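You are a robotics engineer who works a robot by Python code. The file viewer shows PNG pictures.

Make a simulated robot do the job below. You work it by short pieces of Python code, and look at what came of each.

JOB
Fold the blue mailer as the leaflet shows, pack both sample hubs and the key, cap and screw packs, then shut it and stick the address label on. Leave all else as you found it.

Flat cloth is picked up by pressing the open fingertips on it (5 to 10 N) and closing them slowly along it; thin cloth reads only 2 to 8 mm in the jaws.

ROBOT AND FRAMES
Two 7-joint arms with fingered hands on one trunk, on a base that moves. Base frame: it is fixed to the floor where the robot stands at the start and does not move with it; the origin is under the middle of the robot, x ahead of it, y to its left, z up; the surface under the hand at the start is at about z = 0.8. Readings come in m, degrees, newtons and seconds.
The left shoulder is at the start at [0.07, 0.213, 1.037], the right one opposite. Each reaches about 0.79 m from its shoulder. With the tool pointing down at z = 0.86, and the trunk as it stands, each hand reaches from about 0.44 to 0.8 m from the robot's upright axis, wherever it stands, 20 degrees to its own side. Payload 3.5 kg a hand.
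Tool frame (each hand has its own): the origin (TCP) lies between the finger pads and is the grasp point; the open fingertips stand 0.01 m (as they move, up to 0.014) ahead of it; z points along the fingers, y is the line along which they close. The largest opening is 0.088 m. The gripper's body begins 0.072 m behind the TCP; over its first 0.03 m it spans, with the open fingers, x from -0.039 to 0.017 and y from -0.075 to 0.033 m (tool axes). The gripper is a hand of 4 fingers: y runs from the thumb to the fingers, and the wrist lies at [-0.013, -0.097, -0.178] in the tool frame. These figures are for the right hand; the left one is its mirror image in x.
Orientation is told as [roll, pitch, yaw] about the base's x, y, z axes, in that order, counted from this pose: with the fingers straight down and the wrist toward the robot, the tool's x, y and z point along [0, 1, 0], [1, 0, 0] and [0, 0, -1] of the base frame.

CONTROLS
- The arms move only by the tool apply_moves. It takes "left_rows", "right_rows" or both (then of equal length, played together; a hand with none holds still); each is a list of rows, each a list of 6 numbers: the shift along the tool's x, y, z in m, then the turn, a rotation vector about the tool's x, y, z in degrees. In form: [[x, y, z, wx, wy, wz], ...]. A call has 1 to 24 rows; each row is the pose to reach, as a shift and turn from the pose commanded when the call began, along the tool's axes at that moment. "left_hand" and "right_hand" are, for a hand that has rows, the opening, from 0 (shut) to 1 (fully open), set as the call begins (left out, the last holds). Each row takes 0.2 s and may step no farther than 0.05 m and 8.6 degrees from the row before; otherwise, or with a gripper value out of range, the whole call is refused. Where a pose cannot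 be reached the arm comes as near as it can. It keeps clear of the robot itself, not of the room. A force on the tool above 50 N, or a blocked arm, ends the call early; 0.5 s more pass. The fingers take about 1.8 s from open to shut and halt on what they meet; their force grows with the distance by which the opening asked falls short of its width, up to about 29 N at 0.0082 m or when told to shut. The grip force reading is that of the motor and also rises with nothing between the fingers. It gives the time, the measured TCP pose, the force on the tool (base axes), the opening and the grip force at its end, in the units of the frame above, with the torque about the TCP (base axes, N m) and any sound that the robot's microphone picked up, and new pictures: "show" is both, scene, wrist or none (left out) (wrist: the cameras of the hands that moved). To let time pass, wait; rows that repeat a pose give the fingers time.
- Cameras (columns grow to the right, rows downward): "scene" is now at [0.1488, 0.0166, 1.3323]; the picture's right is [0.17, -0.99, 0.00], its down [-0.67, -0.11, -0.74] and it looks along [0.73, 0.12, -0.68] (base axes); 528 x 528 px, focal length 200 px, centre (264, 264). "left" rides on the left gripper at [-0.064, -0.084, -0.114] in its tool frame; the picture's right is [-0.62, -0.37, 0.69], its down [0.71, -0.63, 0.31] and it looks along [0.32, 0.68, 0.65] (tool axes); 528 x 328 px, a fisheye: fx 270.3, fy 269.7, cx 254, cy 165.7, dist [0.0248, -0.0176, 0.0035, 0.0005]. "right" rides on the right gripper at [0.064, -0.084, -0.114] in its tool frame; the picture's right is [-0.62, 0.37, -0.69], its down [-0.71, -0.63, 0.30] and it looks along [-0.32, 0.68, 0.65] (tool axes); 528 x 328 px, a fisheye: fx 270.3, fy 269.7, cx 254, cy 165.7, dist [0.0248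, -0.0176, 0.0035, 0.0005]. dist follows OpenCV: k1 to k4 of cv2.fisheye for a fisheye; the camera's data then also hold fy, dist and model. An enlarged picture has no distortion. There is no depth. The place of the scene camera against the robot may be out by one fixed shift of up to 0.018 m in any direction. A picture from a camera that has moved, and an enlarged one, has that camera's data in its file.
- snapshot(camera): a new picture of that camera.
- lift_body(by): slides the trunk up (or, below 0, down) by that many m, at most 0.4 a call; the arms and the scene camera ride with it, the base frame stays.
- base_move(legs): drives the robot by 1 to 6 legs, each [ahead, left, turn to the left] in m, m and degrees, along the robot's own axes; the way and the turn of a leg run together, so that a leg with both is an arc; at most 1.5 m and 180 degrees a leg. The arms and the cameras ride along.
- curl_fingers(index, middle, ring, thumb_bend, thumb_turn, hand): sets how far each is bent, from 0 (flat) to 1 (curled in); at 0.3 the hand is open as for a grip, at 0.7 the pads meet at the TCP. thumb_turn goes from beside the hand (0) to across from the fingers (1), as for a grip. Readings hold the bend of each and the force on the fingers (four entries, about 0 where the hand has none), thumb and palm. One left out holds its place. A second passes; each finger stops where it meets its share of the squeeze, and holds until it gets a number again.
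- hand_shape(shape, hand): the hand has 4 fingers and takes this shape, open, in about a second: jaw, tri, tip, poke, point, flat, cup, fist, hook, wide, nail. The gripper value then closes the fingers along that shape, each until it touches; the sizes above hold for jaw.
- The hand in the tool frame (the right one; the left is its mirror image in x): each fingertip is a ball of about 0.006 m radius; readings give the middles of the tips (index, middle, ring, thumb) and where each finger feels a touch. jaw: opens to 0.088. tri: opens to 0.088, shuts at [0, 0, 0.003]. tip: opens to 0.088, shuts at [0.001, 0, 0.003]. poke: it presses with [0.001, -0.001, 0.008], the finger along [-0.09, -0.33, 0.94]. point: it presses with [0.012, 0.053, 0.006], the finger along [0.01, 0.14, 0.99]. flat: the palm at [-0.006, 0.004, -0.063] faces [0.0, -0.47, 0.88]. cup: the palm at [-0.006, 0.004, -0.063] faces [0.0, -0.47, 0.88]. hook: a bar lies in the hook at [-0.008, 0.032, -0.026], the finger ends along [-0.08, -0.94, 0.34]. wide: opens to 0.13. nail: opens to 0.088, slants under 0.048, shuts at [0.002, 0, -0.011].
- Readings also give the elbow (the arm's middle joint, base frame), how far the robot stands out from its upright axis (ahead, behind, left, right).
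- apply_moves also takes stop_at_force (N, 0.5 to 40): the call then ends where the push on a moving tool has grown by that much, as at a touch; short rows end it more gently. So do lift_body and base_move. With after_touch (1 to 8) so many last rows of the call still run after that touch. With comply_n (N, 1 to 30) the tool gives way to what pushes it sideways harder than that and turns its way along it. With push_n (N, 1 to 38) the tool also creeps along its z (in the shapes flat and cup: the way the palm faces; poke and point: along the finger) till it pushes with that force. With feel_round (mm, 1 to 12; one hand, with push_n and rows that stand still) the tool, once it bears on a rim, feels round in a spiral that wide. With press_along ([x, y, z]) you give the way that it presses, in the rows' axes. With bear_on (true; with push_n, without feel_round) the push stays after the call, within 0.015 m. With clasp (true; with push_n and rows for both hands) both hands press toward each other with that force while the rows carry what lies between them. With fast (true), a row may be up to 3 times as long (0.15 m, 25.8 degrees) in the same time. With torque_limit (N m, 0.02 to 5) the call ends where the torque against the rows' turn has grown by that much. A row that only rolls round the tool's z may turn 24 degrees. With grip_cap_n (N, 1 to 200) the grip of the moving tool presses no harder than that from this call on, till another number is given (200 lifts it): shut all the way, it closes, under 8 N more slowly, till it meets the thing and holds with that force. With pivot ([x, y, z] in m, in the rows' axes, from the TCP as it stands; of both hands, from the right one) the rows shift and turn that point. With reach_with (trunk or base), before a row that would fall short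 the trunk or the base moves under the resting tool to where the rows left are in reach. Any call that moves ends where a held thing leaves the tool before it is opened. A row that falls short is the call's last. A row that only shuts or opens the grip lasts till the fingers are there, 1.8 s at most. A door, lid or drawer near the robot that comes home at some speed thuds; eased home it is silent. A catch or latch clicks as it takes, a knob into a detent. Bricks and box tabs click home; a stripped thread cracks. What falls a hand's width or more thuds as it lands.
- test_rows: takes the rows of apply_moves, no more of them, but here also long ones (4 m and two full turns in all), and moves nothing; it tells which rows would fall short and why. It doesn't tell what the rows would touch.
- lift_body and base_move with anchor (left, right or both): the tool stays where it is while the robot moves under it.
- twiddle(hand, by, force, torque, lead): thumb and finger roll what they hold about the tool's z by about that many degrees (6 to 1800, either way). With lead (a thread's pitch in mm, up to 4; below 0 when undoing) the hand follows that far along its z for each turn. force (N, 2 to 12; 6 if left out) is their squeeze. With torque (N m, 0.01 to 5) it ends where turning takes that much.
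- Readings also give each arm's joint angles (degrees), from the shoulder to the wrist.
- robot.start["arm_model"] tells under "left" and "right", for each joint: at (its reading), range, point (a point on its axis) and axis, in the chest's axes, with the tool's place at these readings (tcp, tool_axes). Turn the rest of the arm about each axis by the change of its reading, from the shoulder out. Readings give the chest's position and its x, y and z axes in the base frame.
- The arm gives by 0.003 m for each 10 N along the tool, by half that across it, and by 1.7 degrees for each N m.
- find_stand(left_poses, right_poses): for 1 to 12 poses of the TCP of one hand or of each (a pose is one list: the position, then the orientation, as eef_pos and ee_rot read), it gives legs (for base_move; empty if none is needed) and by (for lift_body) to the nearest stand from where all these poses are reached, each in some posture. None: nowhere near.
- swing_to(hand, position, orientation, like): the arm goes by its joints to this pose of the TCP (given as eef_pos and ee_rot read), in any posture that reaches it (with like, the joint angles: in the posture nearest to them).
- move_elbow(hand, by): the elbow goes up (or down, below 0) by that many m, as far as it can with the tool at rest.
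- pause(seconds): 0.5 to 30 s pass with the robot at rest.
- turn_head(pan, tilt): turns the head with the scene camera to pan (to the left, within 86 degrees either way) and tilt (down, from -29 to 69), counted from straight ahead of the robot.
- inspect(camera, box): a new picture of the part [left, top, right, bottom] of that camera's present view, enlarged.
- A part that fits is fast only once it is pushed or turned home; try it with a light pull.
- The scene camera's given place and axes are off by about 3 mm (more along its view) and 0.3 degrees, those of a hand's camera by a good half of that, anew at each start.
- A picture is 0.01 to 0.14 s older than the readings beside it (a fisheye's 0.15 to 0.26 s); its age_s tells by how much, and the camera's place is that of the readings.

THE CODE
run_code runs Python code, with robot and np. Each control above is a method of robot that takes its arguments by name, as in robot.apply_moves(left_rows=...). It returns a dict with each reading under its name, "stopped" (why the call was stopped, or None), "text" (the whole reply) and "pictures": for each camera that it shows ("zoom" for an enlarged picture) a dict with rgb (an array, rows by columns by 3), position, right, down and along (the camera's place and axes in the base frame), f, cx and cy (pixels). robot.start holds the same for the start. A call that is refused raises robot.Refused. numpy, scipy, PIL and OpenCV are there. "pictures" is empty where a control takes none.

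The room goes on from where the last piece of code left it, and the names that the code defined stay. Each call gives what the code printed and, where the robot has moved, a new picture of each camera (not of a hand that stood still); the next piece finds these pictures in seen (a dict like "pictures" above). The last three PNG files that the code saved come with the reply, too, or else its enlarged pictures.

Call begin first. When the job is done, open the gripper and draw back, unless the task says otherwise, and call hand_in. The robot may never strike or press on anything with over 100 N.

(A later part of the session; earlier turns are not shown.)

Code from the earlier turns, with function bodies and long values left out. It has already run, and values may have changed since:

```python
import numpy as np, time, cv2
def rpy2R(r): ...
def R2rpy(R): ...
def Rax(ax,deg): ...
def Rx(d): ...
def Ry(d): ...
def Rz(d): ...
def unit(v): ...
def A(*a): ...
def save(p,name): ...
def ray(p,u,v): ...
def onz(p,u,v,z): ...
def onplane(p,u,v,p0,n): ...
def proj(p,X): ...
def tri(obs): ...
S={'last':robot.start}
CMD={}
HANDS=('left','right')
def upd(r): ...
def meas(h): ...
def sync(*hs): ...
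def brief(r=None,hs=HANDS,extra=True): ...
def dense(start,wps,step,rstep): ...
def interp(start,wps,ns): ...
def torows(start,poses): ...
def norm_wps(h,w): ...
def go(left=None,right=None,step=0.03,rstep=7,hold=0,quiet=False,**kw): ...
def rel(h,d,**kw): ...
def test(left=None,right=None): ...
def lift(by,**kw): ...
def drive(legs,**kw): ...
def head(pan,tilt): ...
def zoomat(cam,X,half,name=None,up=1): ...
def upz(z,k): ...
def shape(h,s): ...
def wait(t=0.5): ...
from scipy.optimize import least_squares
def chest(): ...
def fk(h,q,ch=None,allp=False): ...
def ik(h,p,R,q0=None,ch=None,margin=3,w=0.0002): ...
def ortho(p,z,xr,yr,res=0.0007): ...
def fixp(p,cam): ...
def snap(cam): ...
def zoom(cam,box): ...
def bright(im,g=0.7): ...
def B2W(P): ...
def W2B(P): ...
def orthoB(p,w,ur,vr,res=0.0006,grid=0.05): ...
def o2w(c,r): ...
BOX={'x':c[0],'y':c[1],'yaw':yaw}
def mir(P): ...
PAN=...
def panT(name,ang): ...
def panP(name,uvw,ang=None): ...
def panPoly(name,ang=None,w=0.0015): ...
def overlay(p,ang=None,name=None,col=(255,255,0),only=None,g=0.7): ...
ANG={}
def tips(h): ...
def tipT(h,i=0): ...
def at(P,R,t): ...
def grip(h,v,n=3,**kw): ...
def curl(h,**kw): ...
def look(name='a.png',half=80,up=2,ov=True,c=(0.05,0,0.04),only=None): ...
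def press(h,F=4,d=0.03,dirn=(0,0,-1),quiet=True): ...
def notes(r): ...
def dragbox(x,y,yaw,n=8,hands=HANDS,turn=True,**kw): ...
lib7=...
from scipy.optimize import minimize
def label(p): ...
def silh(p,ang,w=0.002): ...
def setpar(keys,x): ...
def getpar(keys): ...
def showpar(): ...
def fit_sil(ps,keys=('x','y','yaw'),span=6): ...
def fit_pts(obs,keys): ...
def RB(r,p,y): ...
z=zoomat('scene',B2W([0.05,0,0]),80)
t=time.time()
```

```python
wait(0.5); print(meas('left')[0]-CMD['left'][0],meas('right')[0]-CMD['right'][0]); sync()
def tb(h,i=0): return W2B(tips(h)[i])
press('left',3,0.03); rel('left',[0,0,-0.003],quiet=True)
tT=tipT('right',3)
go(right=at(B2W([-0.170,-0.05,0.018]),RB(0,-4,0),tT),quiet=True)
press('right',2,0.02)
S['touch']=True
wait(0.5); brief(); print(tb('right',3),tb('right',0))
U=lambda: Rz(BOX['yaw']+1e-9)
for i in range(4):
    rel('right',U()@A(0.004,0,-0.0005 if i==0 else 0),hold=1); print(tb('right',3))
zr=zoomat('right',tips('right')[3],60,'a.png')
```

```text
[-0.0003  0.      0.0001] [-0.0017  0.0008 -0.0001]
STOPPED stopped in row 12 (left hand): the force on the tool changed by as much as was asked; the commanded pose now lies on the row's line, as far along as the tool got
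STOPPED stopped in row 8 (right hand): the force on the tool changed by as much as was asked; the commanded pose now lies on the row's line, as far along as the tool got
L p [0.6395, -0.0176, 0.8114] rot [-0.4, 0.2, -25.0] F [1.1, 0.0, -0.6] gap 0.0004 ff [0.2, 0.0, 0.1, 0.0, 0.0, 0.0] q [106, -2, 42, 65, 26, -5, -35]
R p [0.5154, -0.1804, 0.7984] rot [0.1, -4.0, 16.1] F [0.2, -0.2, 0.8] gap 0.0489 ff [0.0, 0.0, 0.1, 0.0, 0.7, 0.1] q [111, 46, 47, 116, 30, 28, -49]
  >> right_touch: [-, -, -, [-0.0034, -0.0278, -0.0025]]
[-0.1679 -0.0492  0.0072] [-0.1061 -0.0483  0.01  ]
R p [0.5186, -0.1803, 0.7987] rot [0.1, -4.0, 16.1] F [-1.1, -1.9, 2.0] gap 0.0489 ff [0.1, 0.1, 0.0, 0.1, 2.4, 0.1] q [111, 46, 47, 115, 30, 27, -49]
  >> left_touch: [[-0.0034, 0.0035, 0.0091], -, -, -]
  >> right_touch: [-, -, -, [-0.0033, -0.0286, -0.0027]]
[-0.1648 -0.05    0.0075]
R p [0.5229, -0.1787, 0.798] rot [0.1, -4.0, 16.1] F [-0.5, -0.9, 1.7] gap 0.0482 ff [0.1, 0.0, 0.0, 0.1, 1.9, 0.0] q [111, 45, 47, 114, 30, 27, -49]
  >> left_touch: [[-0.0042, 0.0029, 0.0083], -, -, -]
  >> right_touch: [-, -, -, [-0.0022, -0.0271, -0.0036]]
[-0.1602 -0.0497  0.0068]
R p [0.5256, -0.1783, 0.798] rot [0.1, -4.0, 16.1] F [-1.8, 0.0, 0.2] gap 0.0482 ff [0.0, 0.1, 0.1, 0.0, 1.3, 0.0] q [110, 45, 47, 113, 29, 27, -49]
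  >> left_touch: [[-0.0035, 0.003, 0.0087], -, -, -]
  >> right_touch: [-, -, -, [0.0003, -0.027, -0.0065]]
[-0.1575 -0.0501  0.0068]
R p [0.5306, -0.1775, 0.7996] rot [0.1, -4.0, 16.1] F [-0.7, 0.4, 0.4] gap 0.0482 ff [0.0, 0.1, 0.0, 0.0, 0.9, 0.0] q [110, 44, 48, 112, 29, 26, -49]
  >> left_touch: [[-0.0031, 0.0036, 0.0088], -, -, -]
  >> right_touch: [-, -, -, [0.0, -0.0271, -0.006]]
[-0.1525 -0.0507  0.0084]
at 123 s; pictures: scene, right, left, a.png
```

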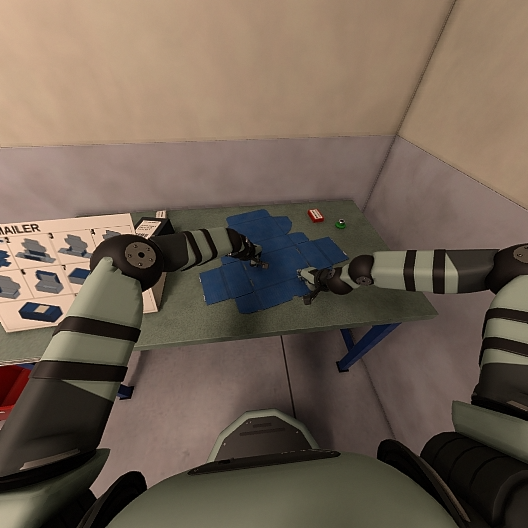

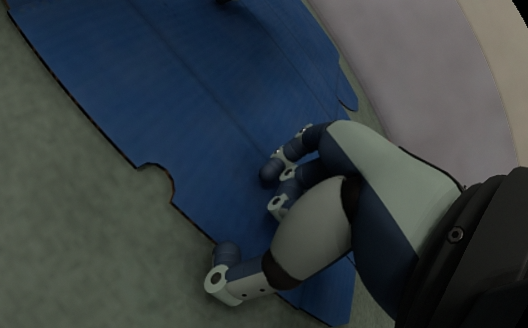

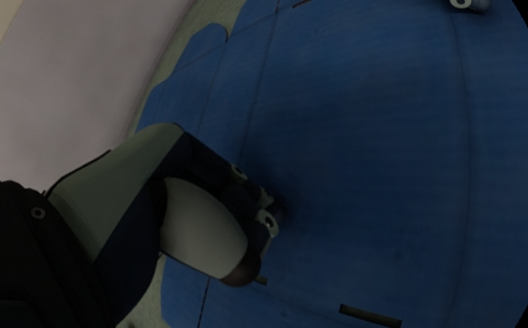

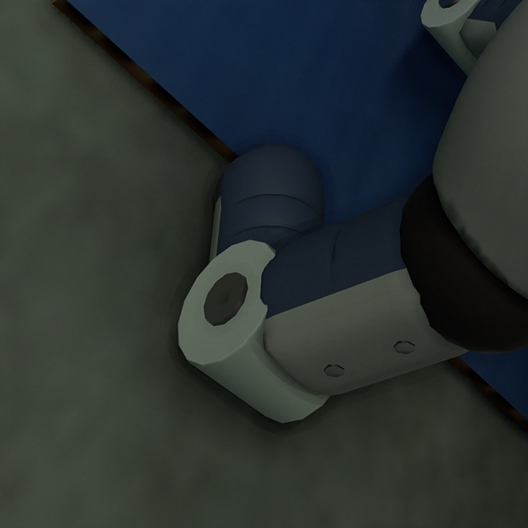

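```python
S['touch']=False
rel('right',U()@A(-0.012,0,0.008),quiet=True)
def bear(h,F=10,n=8):
    r=upd(robot.apply_moves(**{h+'_rows':[[0]*6]*n},push_n=F,bear_on=True)); sync(h); brief(r,(h,)); return r
bear('left',10)
z=zoomat('scene',B2W([0.05,0,0]),80); fit_sil(z)
go(right=at(B2W([-0.168,-0.05,0.016]),RB(0,-16,0),tT),quiet=True)
press('right',2,0.02); rel('right',[0,0,-0.001],quiet=True)
S['touch']=True
wait(0.5); brief(); print(tb('right',3),tb('right',0))
for i in range(4):
    rel('right',U()@A(0.003,0,0),hold=1); print(tb('right',3))
zr=zoomat('right',tips('right')[3],60,'a.png')
```

```text
L p [0.6389, -0.0179, 0.8118] rot [-0.5, -0.4, -24.9] F [-0.5, -0.5, 9.9] gap 0.0004 ff [10.1, 0.0, 0.0, 0.0, 0.1, 0.0] q [106, -1, 42, 65, 25, -4, -35]
{'x': 0.6382, 'y': -0.0939, 'yaw': 16.5674} {}
STOPPED stopped in row 7 (right hand): the force on the tool changed by as much as was asked; the commanded pose now lies on the row's line, as far along as the tool got
L p [0.638, -0.0169, 0.812] rot [-0.6, -0.4, -25.1] F [-2.7, -0.2, 11.6] gap 0.0004 ff [11.4, 0.1, 0.0, 0.0, 0.0, 0.0] q [106, -2, 42, 65, 25, -4, -35]
R p [0.5229, -0.1813, 0.8046] rot [-0.1, -16.1, 16.6] F [-0.7, 0.6, 2.3] gap 0.0479 ff [0.1, 0.1, 0.0, 0.1, 2.7, 0.0] q [107, 52, 44, 119, 10, 38, -65]
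  >> left_touch: [[-0.0041, 0.0046, 0.0088], -, -, -]
  >> right_touch: [-, -, -, [-0.0031, -0.034, -0.0046]]
[-0.1687 -0.0514  0.0065] [-0.1089 -0.0504  0.0222]
R p [0.5255, -0.1798, 0.8043] rot [-0.1, -16.0, 16.6] F [-0.5, -0.5, 2.8] gap 0.0488 ff [0.0, 0.0, 0.0, 0.1, 2.9, 0.0] q [107, 52, 44, 119, 10, 38, -64]
  >> left_touch: [[-0.0042, 0.0041, 0.0096], -, -, -]
  >> right_touch: [-, -, -, [-0.0018, -0.0333, -0.0051]]
[-0.1657 -0.0507  0.0062]
R p [0.5272, -0.1778, 0.8053] rot [0.0, -16.0, 16.8] F [-0.5, -0.6, 3.7] gap 0.0488 ff [0.1, 0.1, 0.1, 0.1, 2.7, 0.0] q [107, 51, 44, 118, 10, 38, -64]
  >> left_touch: [[-0.0037, 0.004, 0.0089], -, -, -]
  >> right_touch: [-, -, -, [-0.0028, -0.034, -0.0052]]
[-0.1635 -0.0494  0.0072]
R p [0.532, -0.1785, 0.8045] rot [-0.1, -16.1, 16.7] F [-1.5, 0.0, 2.6] gap 0.0487 ff [0.1, 0.0, 0.1, 0.0, 2.2, 0.1] q [107, 51, 44, 118, 10, 37, -64]
  >> left_touch: [[-0.0049, 0.0052, 0.0094], -, -, -]
  >> right_touch: [-, -, -, [-0.0022, -0.0333, -0.005]]
[-0.1585 -0.0496  0.0068]
R p [0.5325, -0.1778, 0.8039] rot [-0.1, -16.0, 16.7] F [-1.7, -0.8, 2.1] gap 0.048 ff [0.0, 0.0, 0.1, 0.0, 4.2, 0.0] q [107, 50, 44, 117, 11, 37, -64]
  >> left_touch: [[-0.0041, 0.0068, 0.0086], -, -, -]
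  >> right_touch: [-, -, -, [-0.0022, -0.0285, -0.0047]]
[-0.1576 -0.0507  0.0061]
at 132 s; pictures: scene, right, a.png
```

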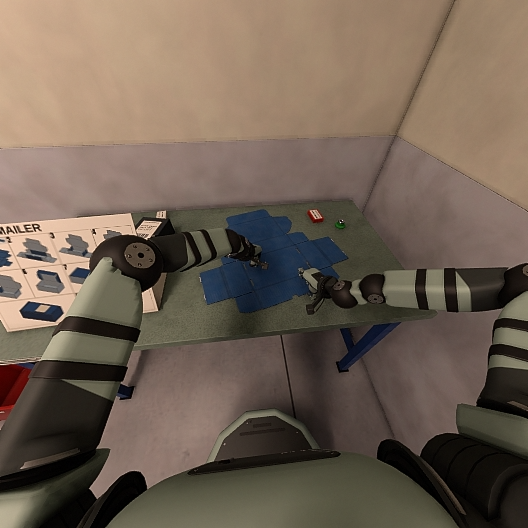

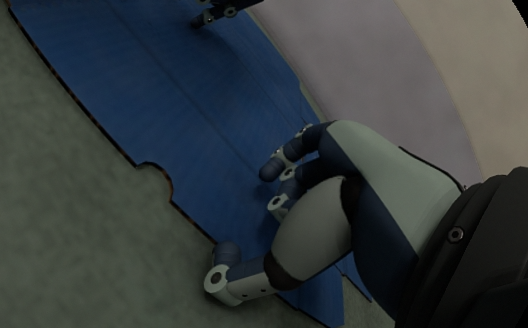

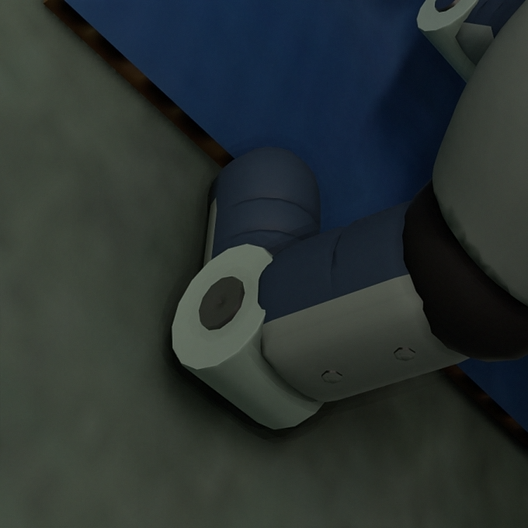

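```python
S['touch']=False
def st(h,i):
    r=S['last']; l=[x for x in r['text'].split('\n') if x.startswith(h+'_touch')]
    print(np.round(tb(h,i),4),'F',np.round(U().T@np.array(r.get(h+'_mean force',r[h+'_contact_force'])),1),r[h+'_finger forces'],l[0].split(':')[1] if l else '')
for d in ([0.002,0,0],[0.001,0,0.002],[0.001,0,0.002],[0.001,0,0.003],[0.001,0,0.003]):
    rel('right',U()@A(*d),hold=2,quiet=True); st('right',3)
zr=zoomat('right',tips('right')[3],60,'a.png')
```

```text
[-0.1546 -0.0502  0.0065] F [-3.1 -0.5  2. ] [0.0, 0.0, 0.0, 0.1, 5.0, 0.0]  [-, -, -, [-0.0013, -0.029, -0.0047]]
[-0.1544 -0.0515  0.0076] F [-3.6 -0.8  0.9] [0.0, 0.1, 0.0, 0.0, 4.7, 0.0]  [-, -, -, [-0.0018, -0.028, -0.0043]]
[-0.154  -0.0514  0.0072] F [-3.7 -1.  -0.3] [0.0, 0.0, 0.0, 0.0, 3.9, 0.0]  [-, -, -, [-0.0035, -0.0284, -0.0027]]
[-0.1522 -0.0514  0.0104] F [-4.5 -1.4 -0.9] [0.0, 0.1, 0.1, 0.0, 4.4, 0.1]  [-, -, -, [-0.0032, -0.0283, -0.0024]]
[-0.1507 -0.053   0.0135] F [-4.2 -1.3 -1.2] [0.0, 0.0, 0.0, 0.1, 3.9, 0.1]  [-, -, -, [-0.002, -0.0279, -0.0022]]
at 136 s; pictures: scene, right, a.png
```

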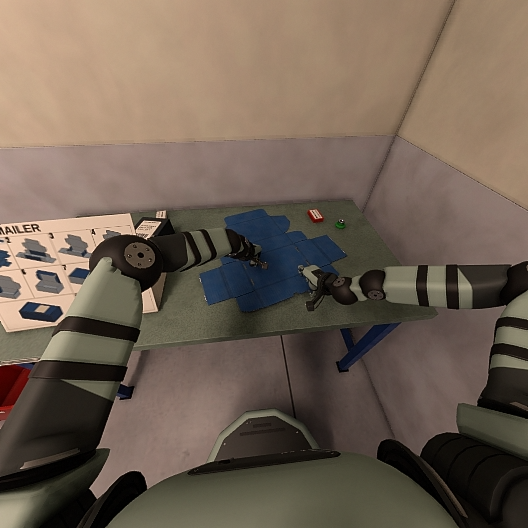

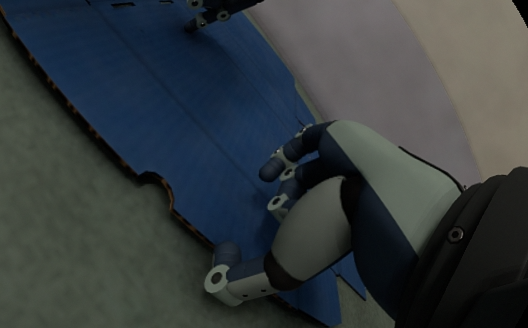

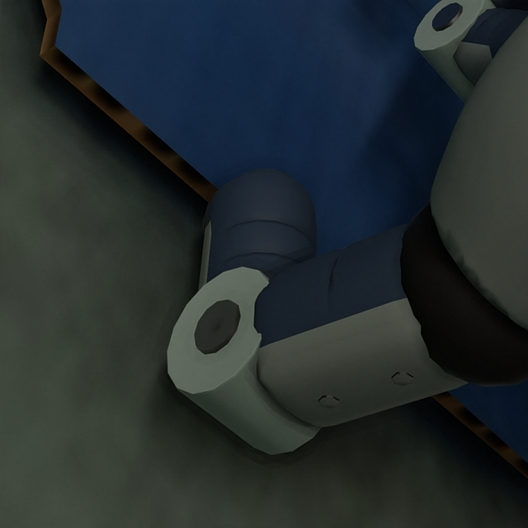

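```python
def arc(pose,pt,ax,deg,n=None,turn=1.0):
    n=n or max(1,int(np.ceil(abs(deg)/5))); out=[]
    for i in range(1,n+1):
        Q=Rax(ax,deg*i/n); out.append((pt+Q@(pose[0]-pt),Q@pose[1]))
    return out
z=zoomat('scene',B2W([0.05,0,0]),80); ANG['F']=5; fit_sil(z,('x','y','yaw','F'))
print(tb('right',3))
hp=B2W([-0.077,0,0.0015]); ax=U()@A(0,1,0)
for k in range(4):
    go(right=arc(CMD['right'],hp,ax,10,4),hold=2,quiet=True); st('right',3)
ANG['F']=45
z=look()
```

```text
{'x': 0.6447, 'y': -0.0939, 'yaw': 18.3767} {'F': 2.6}
[-0.1584 -0.0462  0.0135]
[-0.1541 -0.0429  0.0292] F [0.  0.4 0.1] [0.0, 0.0, 0.0, 0.1, 0.0, 0.1] 
[-0.1475 -0.0433  0.0411] F [-0.1 -0.1  0.3] [0.1, 0.1, 0.1, 0.1, 0.0, 0.0] 
[-0.1402 -0.0429  0.0531] F [-0.2  0.2  0.3] [0.0, 0.0, 0.0, 0.0, 0.0, 0.0] 
[-0.1289 -0.0428  0.0629] F [ 0.  -0.3 -0.3] [0.0, 0.0, 0.0, 0.0, 0.0, 0.0]
at 142 s; pictures: scene, right, a.png
```

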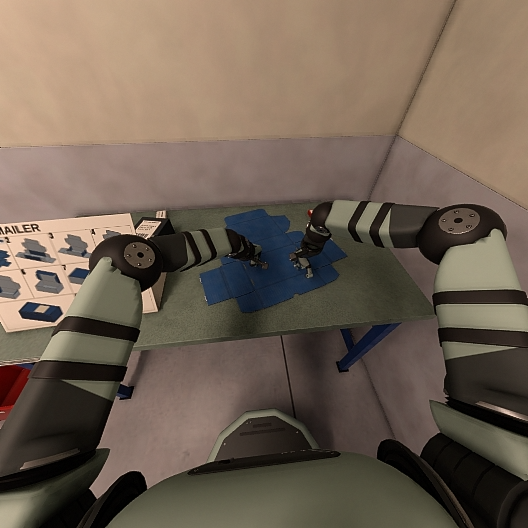

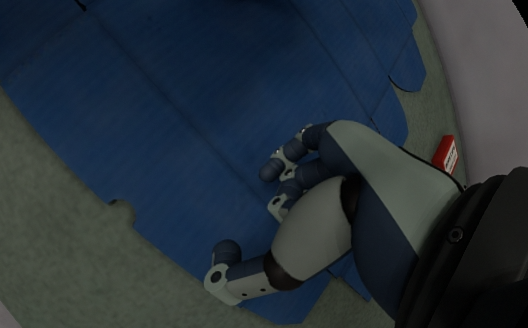

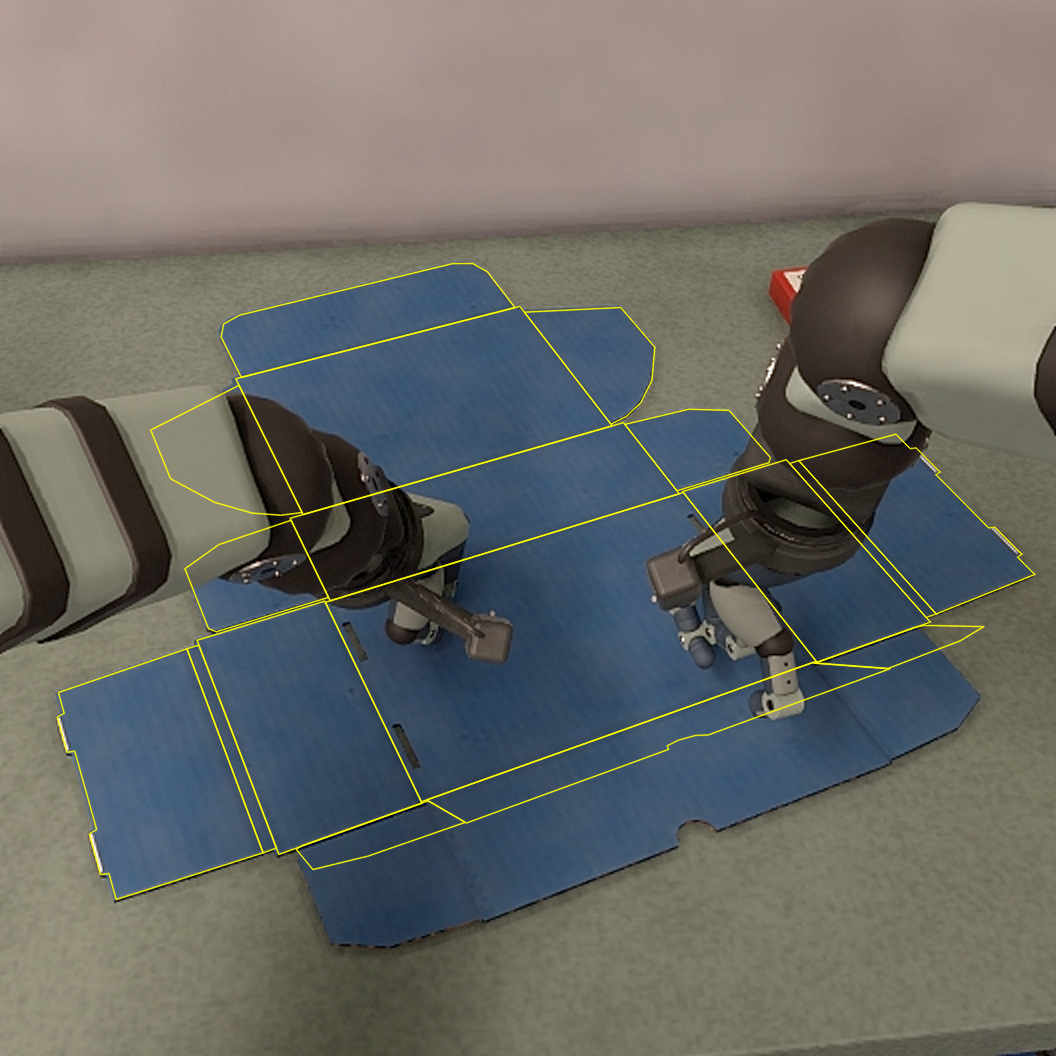

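```python
ANG['F']=0
go(right=at(B2W([-0.19,-0.035,0.05]),RB(0,-10,0),tT),quiet=True)
rel('left',[0,0,0.02],quiet=True)
go(left=at(B2W([-0.035,-0.035,0.025]),RB(0,0,-70),tipT('left')))
z=zoomat('scene',B2W([0.05,0,0]),80); fit_sil(z)
press('left',3,0.03); bear('left',18)
go(right=at(B2W([-0.168,-0.035,0.014]),RB(0,-10,0),tT),quiet=True)
press('right',2,0.02); rel('right',[0,0,-0.001],quiet=True,hold=2); st('right',3)
for i in range(6):
    rel('right',U()@A(0.003,0,0),hold=2,quiet=True); st('right',3)
    if (U().T@np.array(S['last']['right_mean force']))[0]<-6: break
zr=zoomat('right',tips('right')[3],60,'a.png')
```

```text
!! off left [-0.001   0.0026 -0.0085] 0.6
L p [0.62, -0.1379, 0.8288] rot [-0.1, -0.1, -51.4] F [-0.2, 0.1, 0.3] gap 0.0004 ff [0.0, 0.0, 0.0, 0.1, 0.0, 0.0] q [101, -17, 39, 42, 15, -26, -48]
{'x': 0.644, 'y': -0.0926, 'yaw': 18.386} {'F': 0.0}
STOPPED stopped in row 11 (left hand): the force on the tool changed by as much as was asked; the commanded pose now lies on the row's line, as far along as the tool got
L p [0.6223, -0.137, 0.8108] rot [-0.1, -1.1, -51.4] F [0.6, -6.3, 16.7] gap 0.0004 ff [16.6, 0.0, 0.1, 0.1, 0.0, 0.0] q [98, -17, 38, 40, 13, -25, -48]
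STOPPED stopped in row 6 (right hand): the force on the tool changed by as much as was asked; the commanded pose now lies on the row's line, as far along as the tool got
[-0.1691 -0.0339  0.0059] F [-0.4  0.3  2.7] [0.0, 0.0, 0.0, 0.1, 2.9, 0.1]  [-, -, -, [-0.0028, -0.0278, -0.0038]]
[-0.1665 -0.0341  0.007 ] F [-0.8 -0.8  2.5] [0.1, 0.0, 0.0, 0.0, 2.2, 0.0]  [-, -, -, [-0.0034, -0.0278, -0.0033]]
[-0.1632 -0.0332  0.0071] F [-0.7  0.2  2.5] [0.0, 0.0, 0.1, 0.0, 1.8, 0.1]  [-, -, -, [-0.0031, -0.0285, -0.0027]]
[-0.1593 -0.0327  0.0066] F [-1.9 -0.2  3.3] [0.1, 0.0, 0.0, 0.0, 3.0, 0.0]  [-, -, -, [-0.0019, -0.0272, -0.0052]]
[-0.1606 -0.0315  0.0073] F [-4.3 -0.4  3.5] [0.0, 0.0, 0.0, 0.0, 6.5, 0.0]  [-, -, -, [-0.0025, -0.0285, -0.0057]]
[-0.1567 -0.0322  0.0076] F [-6.7 -0.4  4.8] [0.0, 0.0, 0.0, 0.0, 9.4, 0.0]  [-, -, -, [-0.0006, -0.0277, -0.0055]]
at 159 s; pictures: scene, right, left, a.png
```

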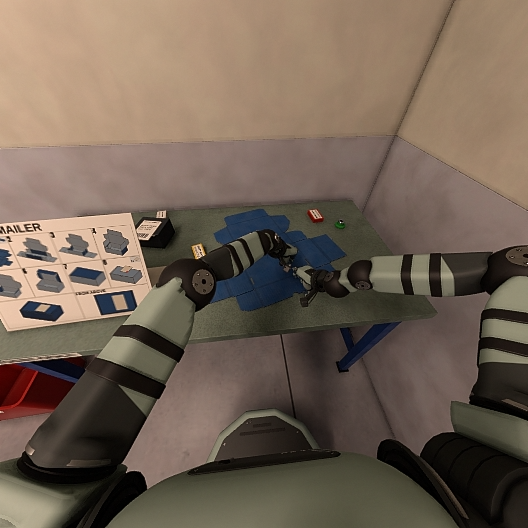

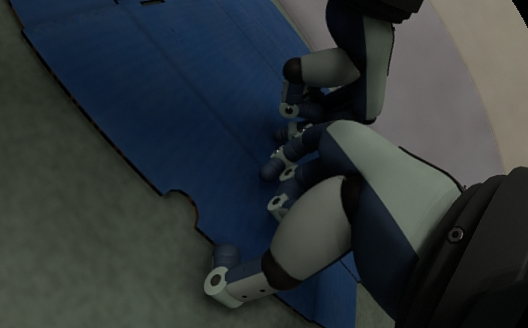

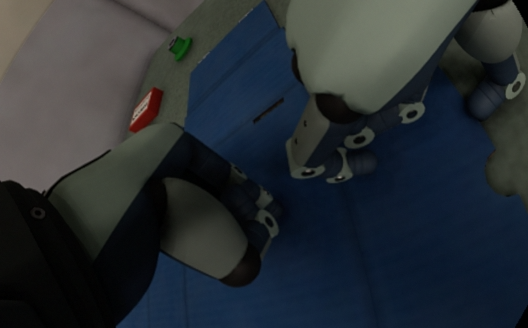

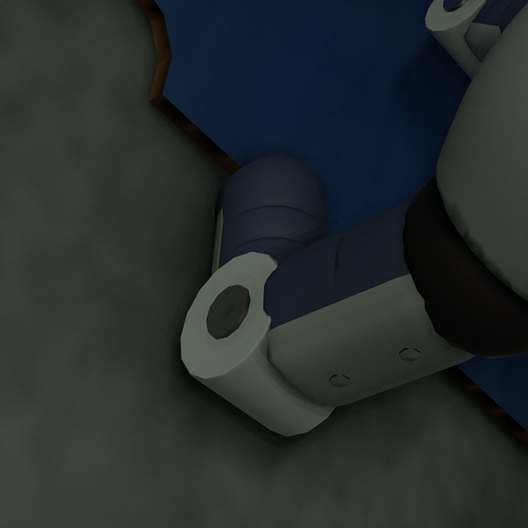

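```python
def Fb(h):
    r=S['last']; return U().T@np.array(r.get(h+'_mean force',r[h+'_contact_force']))
for i in range(8):
    th=np.arcsin(max(0,tb('right',3)[2]-0.007)/0.08); rad=A(np.cos(th),0,-np.sin(th)); tan=A(np.sin(th),0,np.cos(th))
    fr=-Fb('right')@rad
    if i>1 and fr<1.5: break
    rel('right',U()@(tan*0.003+rad*np.clip((8-fr)*0.0004,-0.001,0.0015)),hold=2,quiet=True); st('right',3)
zr=zoomat('right',tips('right')[3],60,'a.png')
```

```text
[-0.1562 -0.0343  0.0073] F [-7.5 -0.5  1.5] [0.0, 0.1, 0.1, 0.0, 8.6, 0.0]  [-, -, -, [-0.0011, -0.0268, -0.0038]]
[-0.1546 -0.0338  0.0091] F [-7.8 -0.7 -1. ] [0.0, 0.0, 0.1, 0.0, 8.0, 0.0]  [-, -, -, [-0.002, -0.0268, -0.0039]]
[-0.1541 -0.0323  0.0131] F [-7.2  0.3 -1.2] [0.1, 0.1, 0.0, 0.1, 7.2, 0.0]  [-, -, -, [-0.0017, -0.0283, -0.0038]]
[-0.1547 -0.0321  0.0175] F [-7.7  0.8 -1. ] [0.0, 0.0, 0.0, 0.0, 7.1, 0.0]  [-, -, -, [-0.0021, -0.0275, -0.0032]]
[-0.1543 -0.0331  0.018 ] F [-7.   1.3 -1. ] [0.0, 0.0, 0.0, 0.0, 7.6, 0.1]  [-, -, -, [-0.0023, -0.0279, -0.0029]]
[-0.1541 -0.0327  0.0214] F [-8.2  1.4 -1.2] [0.1, 0.0, 0.1, 0.0, 7.9, 0.0]  [-, -, -, [-0.0021, -0.0278, -0.0025]]
[-0.1525 -0.0322  0.0246] F [-8.2  0.9 -1.2] [0.0, 0.0, 0.1, 0.0, 8.6, 0.0]  [-, -, -, [-0.0028, -0.0285, -0.0026]]
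[-0.1469 -0.0349  0.0294] F [ 0.2 -0.1 -0.2] [0.0, 0.0, 0.0, 0.0, 0.0, 0.0]
at 167 s; pictures: scene, right, a.png
```

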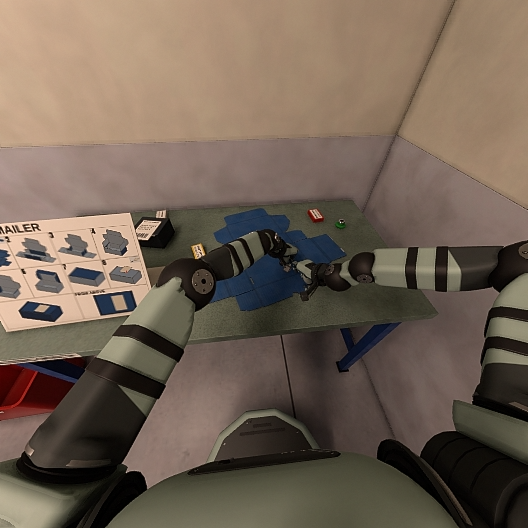

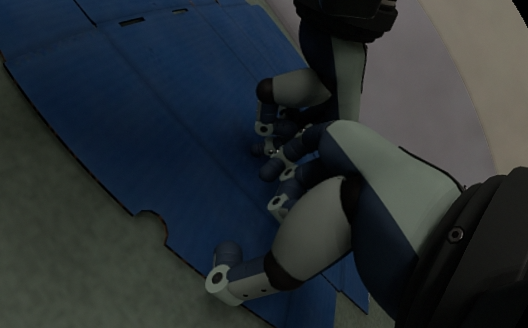

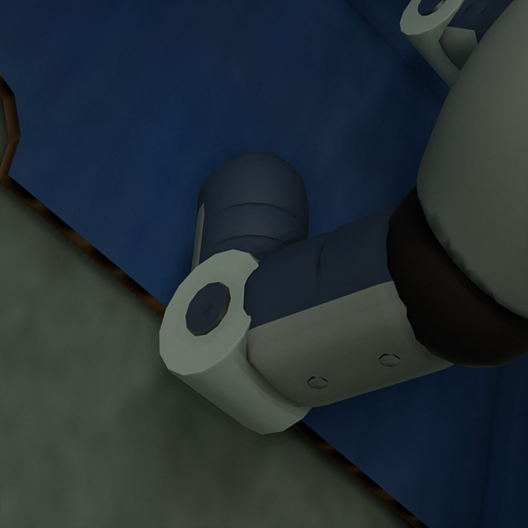

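```python
go(left=CMD['left'][0]+A(0,0,0.06),right=CMD['right'][0]+A(0,0,0.04),quiet=True)
shape('right','poke')
lift(-0.07) if False else None
go(left=at(B2W([0.09,0.222,0.10]),[0,-5,-15],tipT('left')),right=at(B2W([0.0,-0.222,0.10]),[0,-15,0],tipT('right')))
z=zoomat('scene',B2W([0.05,0,0]),85); fit_sil(z); overlay(upz(z,2),name='a.png')
test(right=at(B2W([0.085,-0.215,0.006]),[0,-15,0],tipT('right')))
test(left=at(B2W([0.085,0.215,0.006]),[0,-5,-15],tipT('left')))
print(S['last']['chest position'])
```

```text
!! off left [-0.001  0.004 -0.009] 1.2
L p [0.6615, 0.1469, 0.9023] rot [-0.1, -4.9, -15.0] F [0.7, 0.3, 0.1] gap 0.0004 ff [0.0, 0.0, 0.0, 0.1, 0.0, 0.0] q [122, 19, 35, 81, 23, -4, -35]
R p [0.7119, -0.3059, 0.9011] rot [0.1, -14.7, 0.1] F [-0.4, -0.1, -0.1] gap 0.0 ff [0.0, 0.0, 0.0, 0.0, 0.0, 0.0] q [112, 38, 48, 70, 26, 5, -52]
{'x': 0.649, 'y': -0.0917, 'yaw': 18.2883} {'F': 0.0}
right hand would fall short: row 1 (row 1: the arm is stretched; short by 0.02 m and 0.0 degrees; the last pose is in reach with the trunk moved by -0.1 m; with reach_with the robot looks for a place from which the rows are in reach)
right fingertips at the last pose, as now bent (base frame): [[0.797, -0.269, 0.805], [0.783, -0.279, 0.845], [0.779, -0.292, 0.85], [0.785, -0.266, 0.84]]
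every row is in reach
left fingertips at the last pose, as now bent (base frame): [[0.663, 0.139, 0.803], [0.661, 0.151, 0.845], [0.661, 0.164, 0.851], [0.658, 0.138, 0.839]]
[0.0044, -0.001, 1.085]
at 173 s; pictures: scene, right, left, a.png
```

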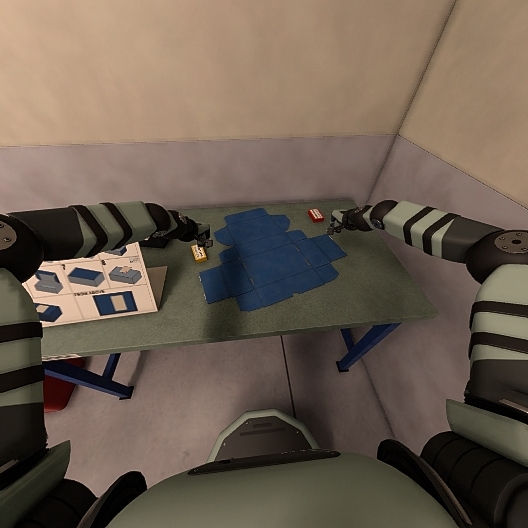

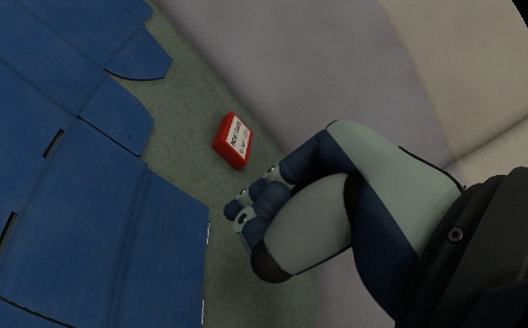

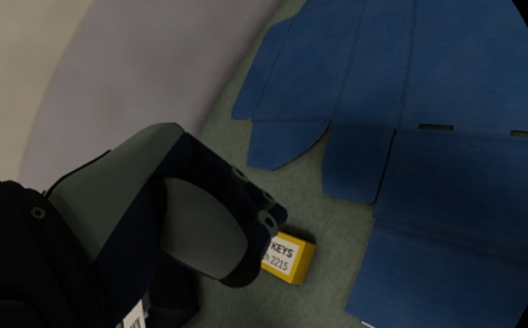

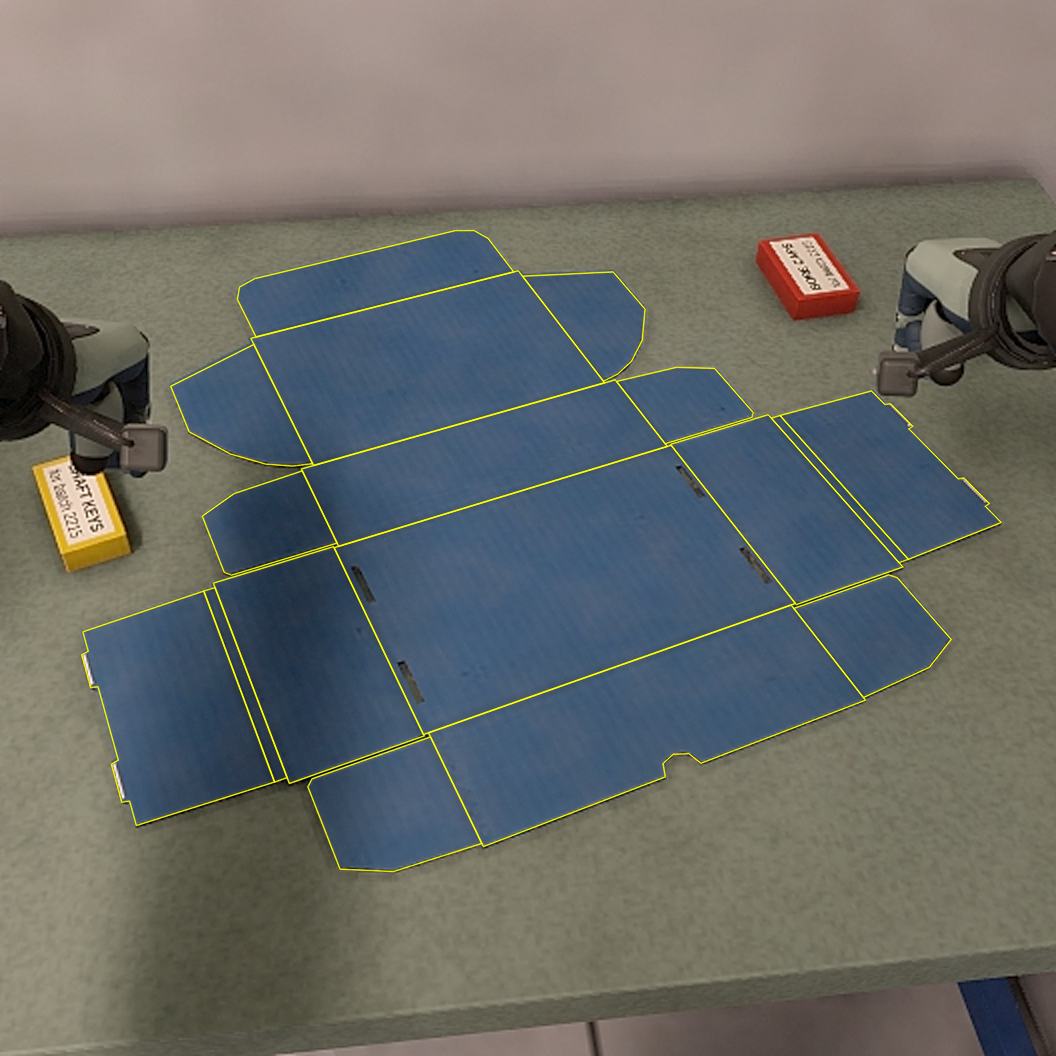

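```python
lift(-0.08,anchor='both'); brief()
go(left=at(B2W([0.089,0.208,0.022]),[0,-5,-15],tipT('left')),right=at(B2W([0.089,-0.208,0.022]),[0,-12,0],tipT('right')))
for h in HANDS: press(h,1.5,0.025)
wait(0.5); st('left',0); st('right',0)
go(left=CMD['left'][0]+U()@A(-0.008,0,0),right=CMD['right'][0]+U()@A(-0.008,0,0),step=0.004,quiet=True); st('left',0); st('right',0)
dragbox(0.575,-0.08,1.3,n=10,turn=False); st('left',0); st('right',0)
z=look()
```

```text
L p [0.6637, 0.1459, 0.9039] rot [-0.1, -5.0, -15.0] F [0.4, 0.0, 0.4] gap 0.0004 ff [0.0, 0.1, 0.1, 0.0, 0.0, 0.0] q [130, 19, 37, 78, 28, -13, -35]
R p [0.7122, -0.3059, 0.902] rot [0.1, -14.7, 0.2] F [0.1, -0.6, 0.3] gap 0.0 ff [0.0, 0.0, 0.1, 0.0, 0.0, 0.0] q [120, 37, 51, 68, 35, -1, -52]
  !! off right [-0.005  -0.0033  0.0021] 0.4
L p [0.6696, 0.1372, 0.8227] rot [-0.1, -4.9, -15.0] F [-0.3, -1.0, -0.6] gap 0.0004 ff [0.0, 0.0, 0.0, 0.0, 0.1, 0.1] q [122, 17, 36, 78, 23, -5, -35]
R p [0.7934, -0.2661, 0.8262] rot [-0.1, -12.1, -0.3] F [-0.3, -1.0, -0.2] gap 0.0 ff [0.1, 0.1, 0.0, 0.0, 0.0, 0.0] q [94, 7, 13, 11, 6, -33, -18]
  >> right hand out of reach, approached as far as the arm can: row 5 (row 5: the arm is stretched; short by 0.011 m and 0.0 degrees)
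STOPPED stopped in row 9 (left hand): the force on the tool changed by as much as was asked; the commanded pose now lies on the row's line, as far along as the tool got
STOPPED stopped in row 12 (right hand): the force on the tool changed by as much as was asked; the commanded pose now lies on the row's line, as far along as the tool got
[0.0922 0.2074 0.0061] F [0.1 0.1 1.2] [1.6, 0.1, 0.0, 0.0, 0.0, 0.0]  [[-0.0041, 0.0035, 0.0093], -, -, -]
[ 0.0832 -0.2086  0.0068] F [-0.   0.2  0.7] [1.5, 0.1, 0.1, 0.0, 0.0, 0.1]  [[0.0047, 0.0021, 0.0082], -, -, -]
[0.0845 0.2081 0.0052] F [ 0.   0.4 -0.5] [0.1, 0.1, 0.0, 0.1, 0.0, 0.0] 
[ 0.0743 -0.2084  0.0051] F [0.5 0.2 3. ] [2.5, 0.0, 0.1, 0.1, 0.0, 0.1]  [[0.0036, 0.0036, 0.0095], -, -, -]
L p [0.6546, 0.1334, 0.8084] rot [-0.1, -5.0, -15.0] F [0.3, 0.8, -0.1] gap 0.0004 ff [0.2, 0.0, 0.0, 0.0, 0.0, 0.0] q [123, 18, 36, 82, 24, -2, -33]
R p [0.6535, -0.2886, 0.8083] rot [-0.1, -12.2, -0.4] F [0.3, 0.2, 2.8] gap 0.0 ff [2.6, 0.0, 0.0, 0.0, 0.0, 0.1] q [133, 16, 0, 90, -1, 7, -16]
[0.0831 0.2098 0.0059] F [ 0.3  0.8 -0.1] [0.2, 0.0, 0.0, 0.0, 0.0, 0.0] 
[ 0.0747 -0.2082  0.0057] F [0.3 0.2 2.8] [2.6, 0.0, 0.0, 0.0, 0.0, 0.1]  [[0.0038, 0.0023, 0.0094], -, -, -]
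at 188 s; pictures: scene, right, left, a.png
```

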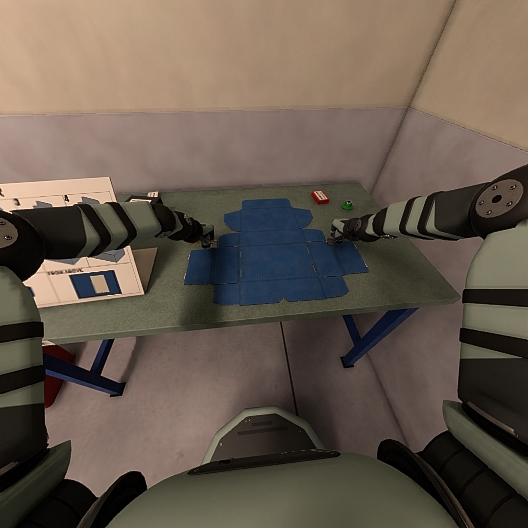

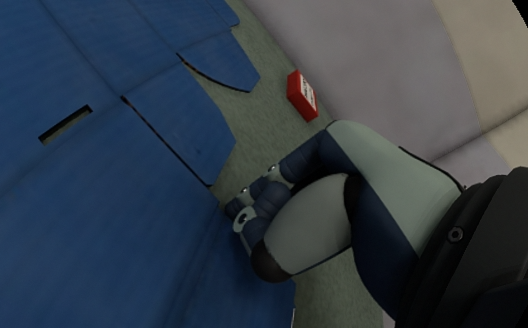

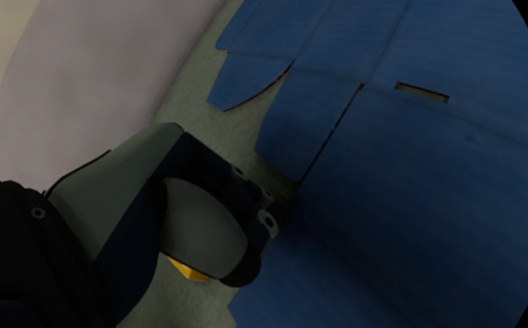

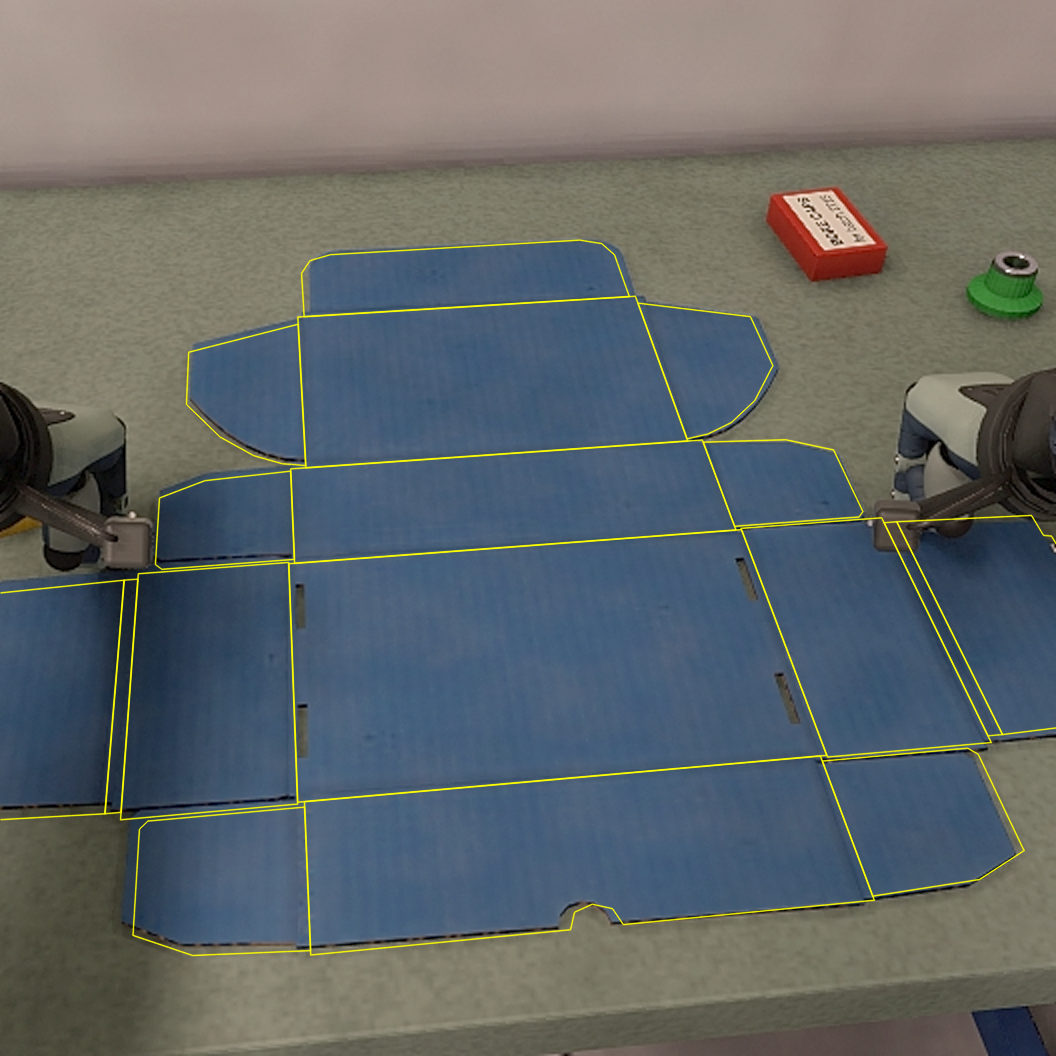

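```python
go(left=CMD['left'][0]+A(-0.006,0,0),quiet=True)
dragbox(0.452,-0.083,1.3,n=10,turn=False); st('left',0); st('right',0)
go(left=CMD['left'][0]+A(0.005,0,0.10),right=CMD['right'][0]+A(0.005,0,0.10),quiet=True)
lift(0.06)
drive([[-0.13,-0.06,1.3]])
head(0,48)
z=zoomat('scene',B2W([0.05,0,0]),95); fit_sil(z); overlay(upz(z,2),name='a.png'); brief()
```

```text
L p [0.5245, 0.1291, 0.8085] rot [-0.1, -5.3, -14.8] F [1.4, 0.2, 0.3] gap 0.0004 ff [0.3, 0.0, 0.1, 0.1, 0.0, 0.1] q [137, 26, 34, 118, 29, 15, -23]
R p [0.5288, -0.2907, 0.8088] rot [0.0, -12.3, -0.3] F [1.2, 0.7, 3.8] gap 0.0 ff [3.0, 0.0, 0.1, 0.1, 0.0, 0.1] q [150, 21, -8, 122, -4, 22, -23]
[0.0758 0.2092 0.007 ] F [1.4 0.2 0.3] [0.3, 0.0, 0.1, 0.1, 0.0, 0.1]  [[-0.0034, -0.0042, 0.0055], -, -, -]
[ 0.0729 -0.2075  0.0068] F [1.2 0.7 3.8] [3.0, 0.0, 0.1, 0.1, 0.0, 0.1]  [[0.0021, -0.0007, 0.0056], -, -, -]
  !! off right [-0.0027 -0.0009 -0.0034] 0.1
base [-0.1284, -0.0622, 1.6] None
{'x': 0.4501, 'y': -0.0826, 'yaw': 1.4697} {'F': 0.0}
L p [0.3956, 0.0826, 0.9693] rot [-0.2, -5.2, -13.4] F [0.1, -0.3, 0.4] gap 0.0004 ff [0.1, 0.1, 0.0, 0.1, 0.1, 0.1] q [149, 28, 39, 114, 35, -1, -22]
R p [0.4116, -0.339, 0.966] rot [0.0, -12.1, 1.1] F [-0.4, -0.7, 0.6] gap 0.0 ff [0.0, 0.1, 0.0, 0.1, 0.0, 0.1] q [164, 16, -8, 119, -1, 6, -18]
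at 199 s; pictures: scene, right, left, a.png
```

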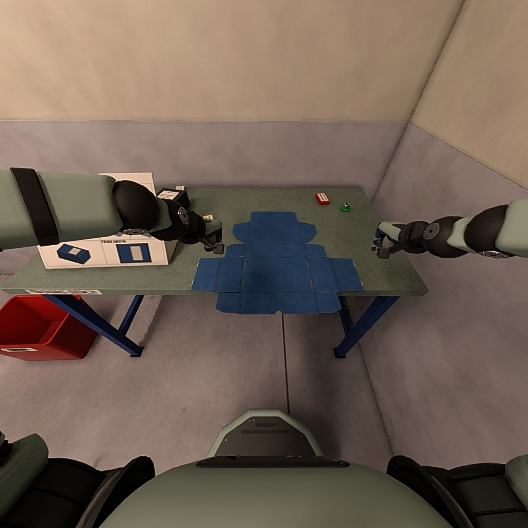

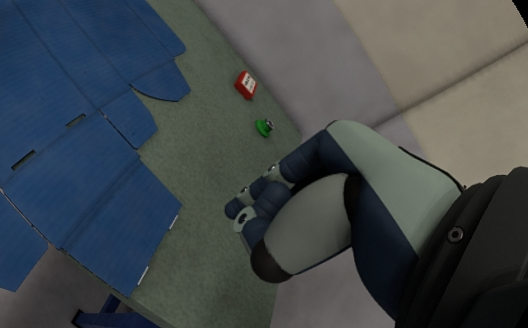

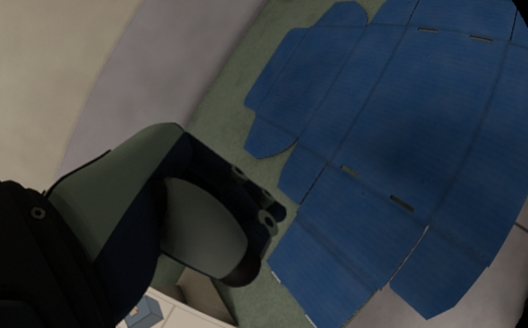

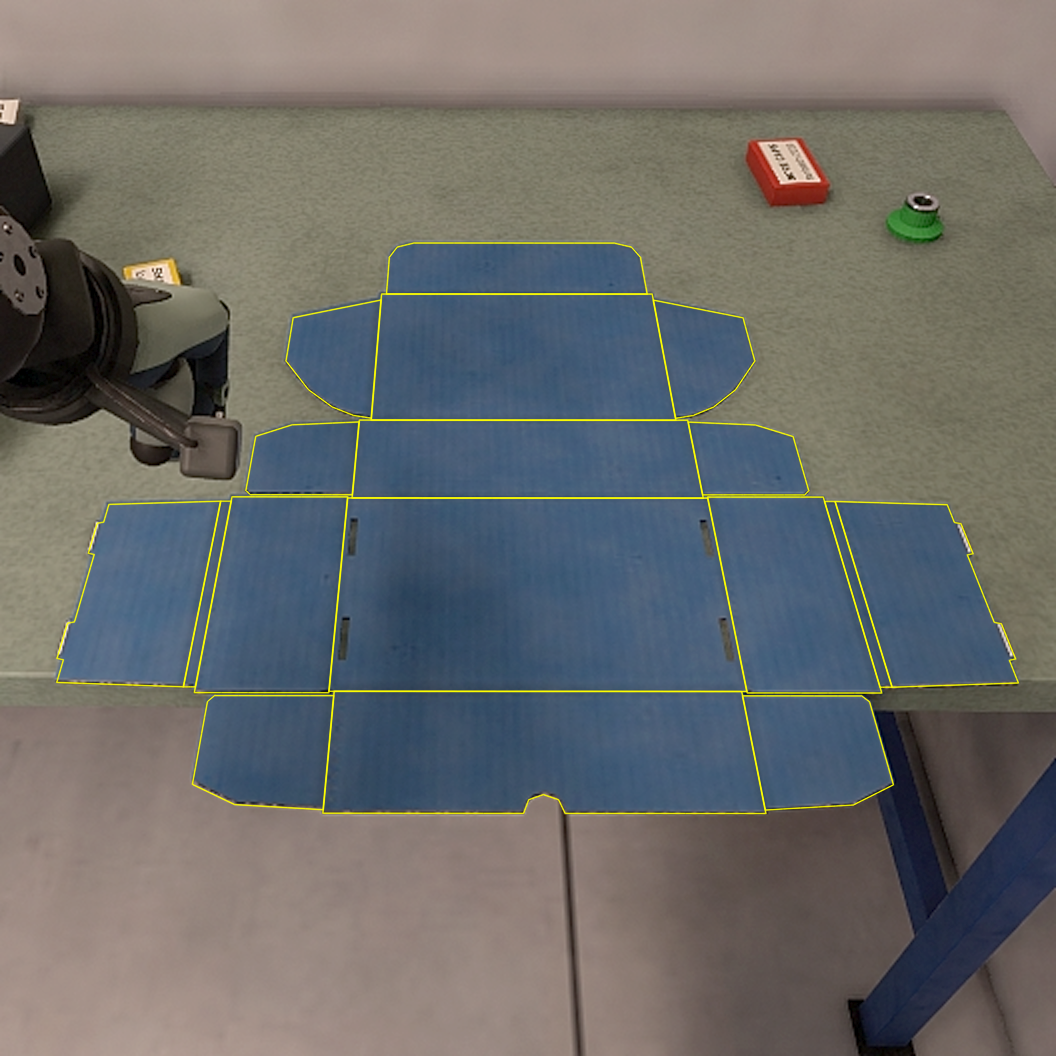

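```python
def go_settle(h):
    wait(0.5); sync(h)
go(left=[at(B2W([0.02,0.02,0.08]),RB(0,0,-65),tipT('left')),at(B2W([0.02,0.01,0.02]),RB(0,0,-65),tipT('left'))])
press('left',3,0.02); bear('left',16)
shape('right','nail'); grip('right',0.55,5); curl('right',index=0.93); tT=tipT('right',3); print(S['last']['right_fingertips'])
RT=RB(0,0,5)
go(right=[at(B2W([-0.18,-0.06,0.10]),RT,tT),at(B2W([-0.175,-0.05,-0.010]),RT,tT)])
```

```text
L p [0.4723, -0.0709, 0.8214] rot [0.0, 0.0, -63.5] F [-0.3, 0.1, 0.3] gap 0.0004 ff [0.1, 0.1, 0.1, 0.1, 0.0, 0.1] q [112, 4, 38, 68, 6, -28, -63]
STOPPED stopped in row 8 (left hand): the force on the tool changed by as much as was asked; the commanded pose now lies on the row's line, as far along as the tool got
L p [0.4722, -0.07, 0.8101] rot [0.2, -0.8, -63.7] F [-0.6, -3.0, 15.8] gap 0.0004 ff [15.6, 0.0, 0.0, 0.0, 0.0, 0.0] q [110, 4, 38, 66, 4, -27, -64]
[[0.0052, -0.0029, -0.0221], [-0.0067, -0.0029, -0.039], [-0.0212, -0.0061, -0.0471], [0.0003, -0.0304, -0.0117]]
R p [0.3073, -0.1314, 0.7786] rot [-0.2, -0.3, 6.7] F [0.5, -0.5, 1.9] gap 0.018 ff [0.0, 2.3, 0.0, 0.0, 0.0, 0.0] q [136, -10, 24, 129, 23, 29, 21]
at 214 s; pictures: scene, right, left
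```

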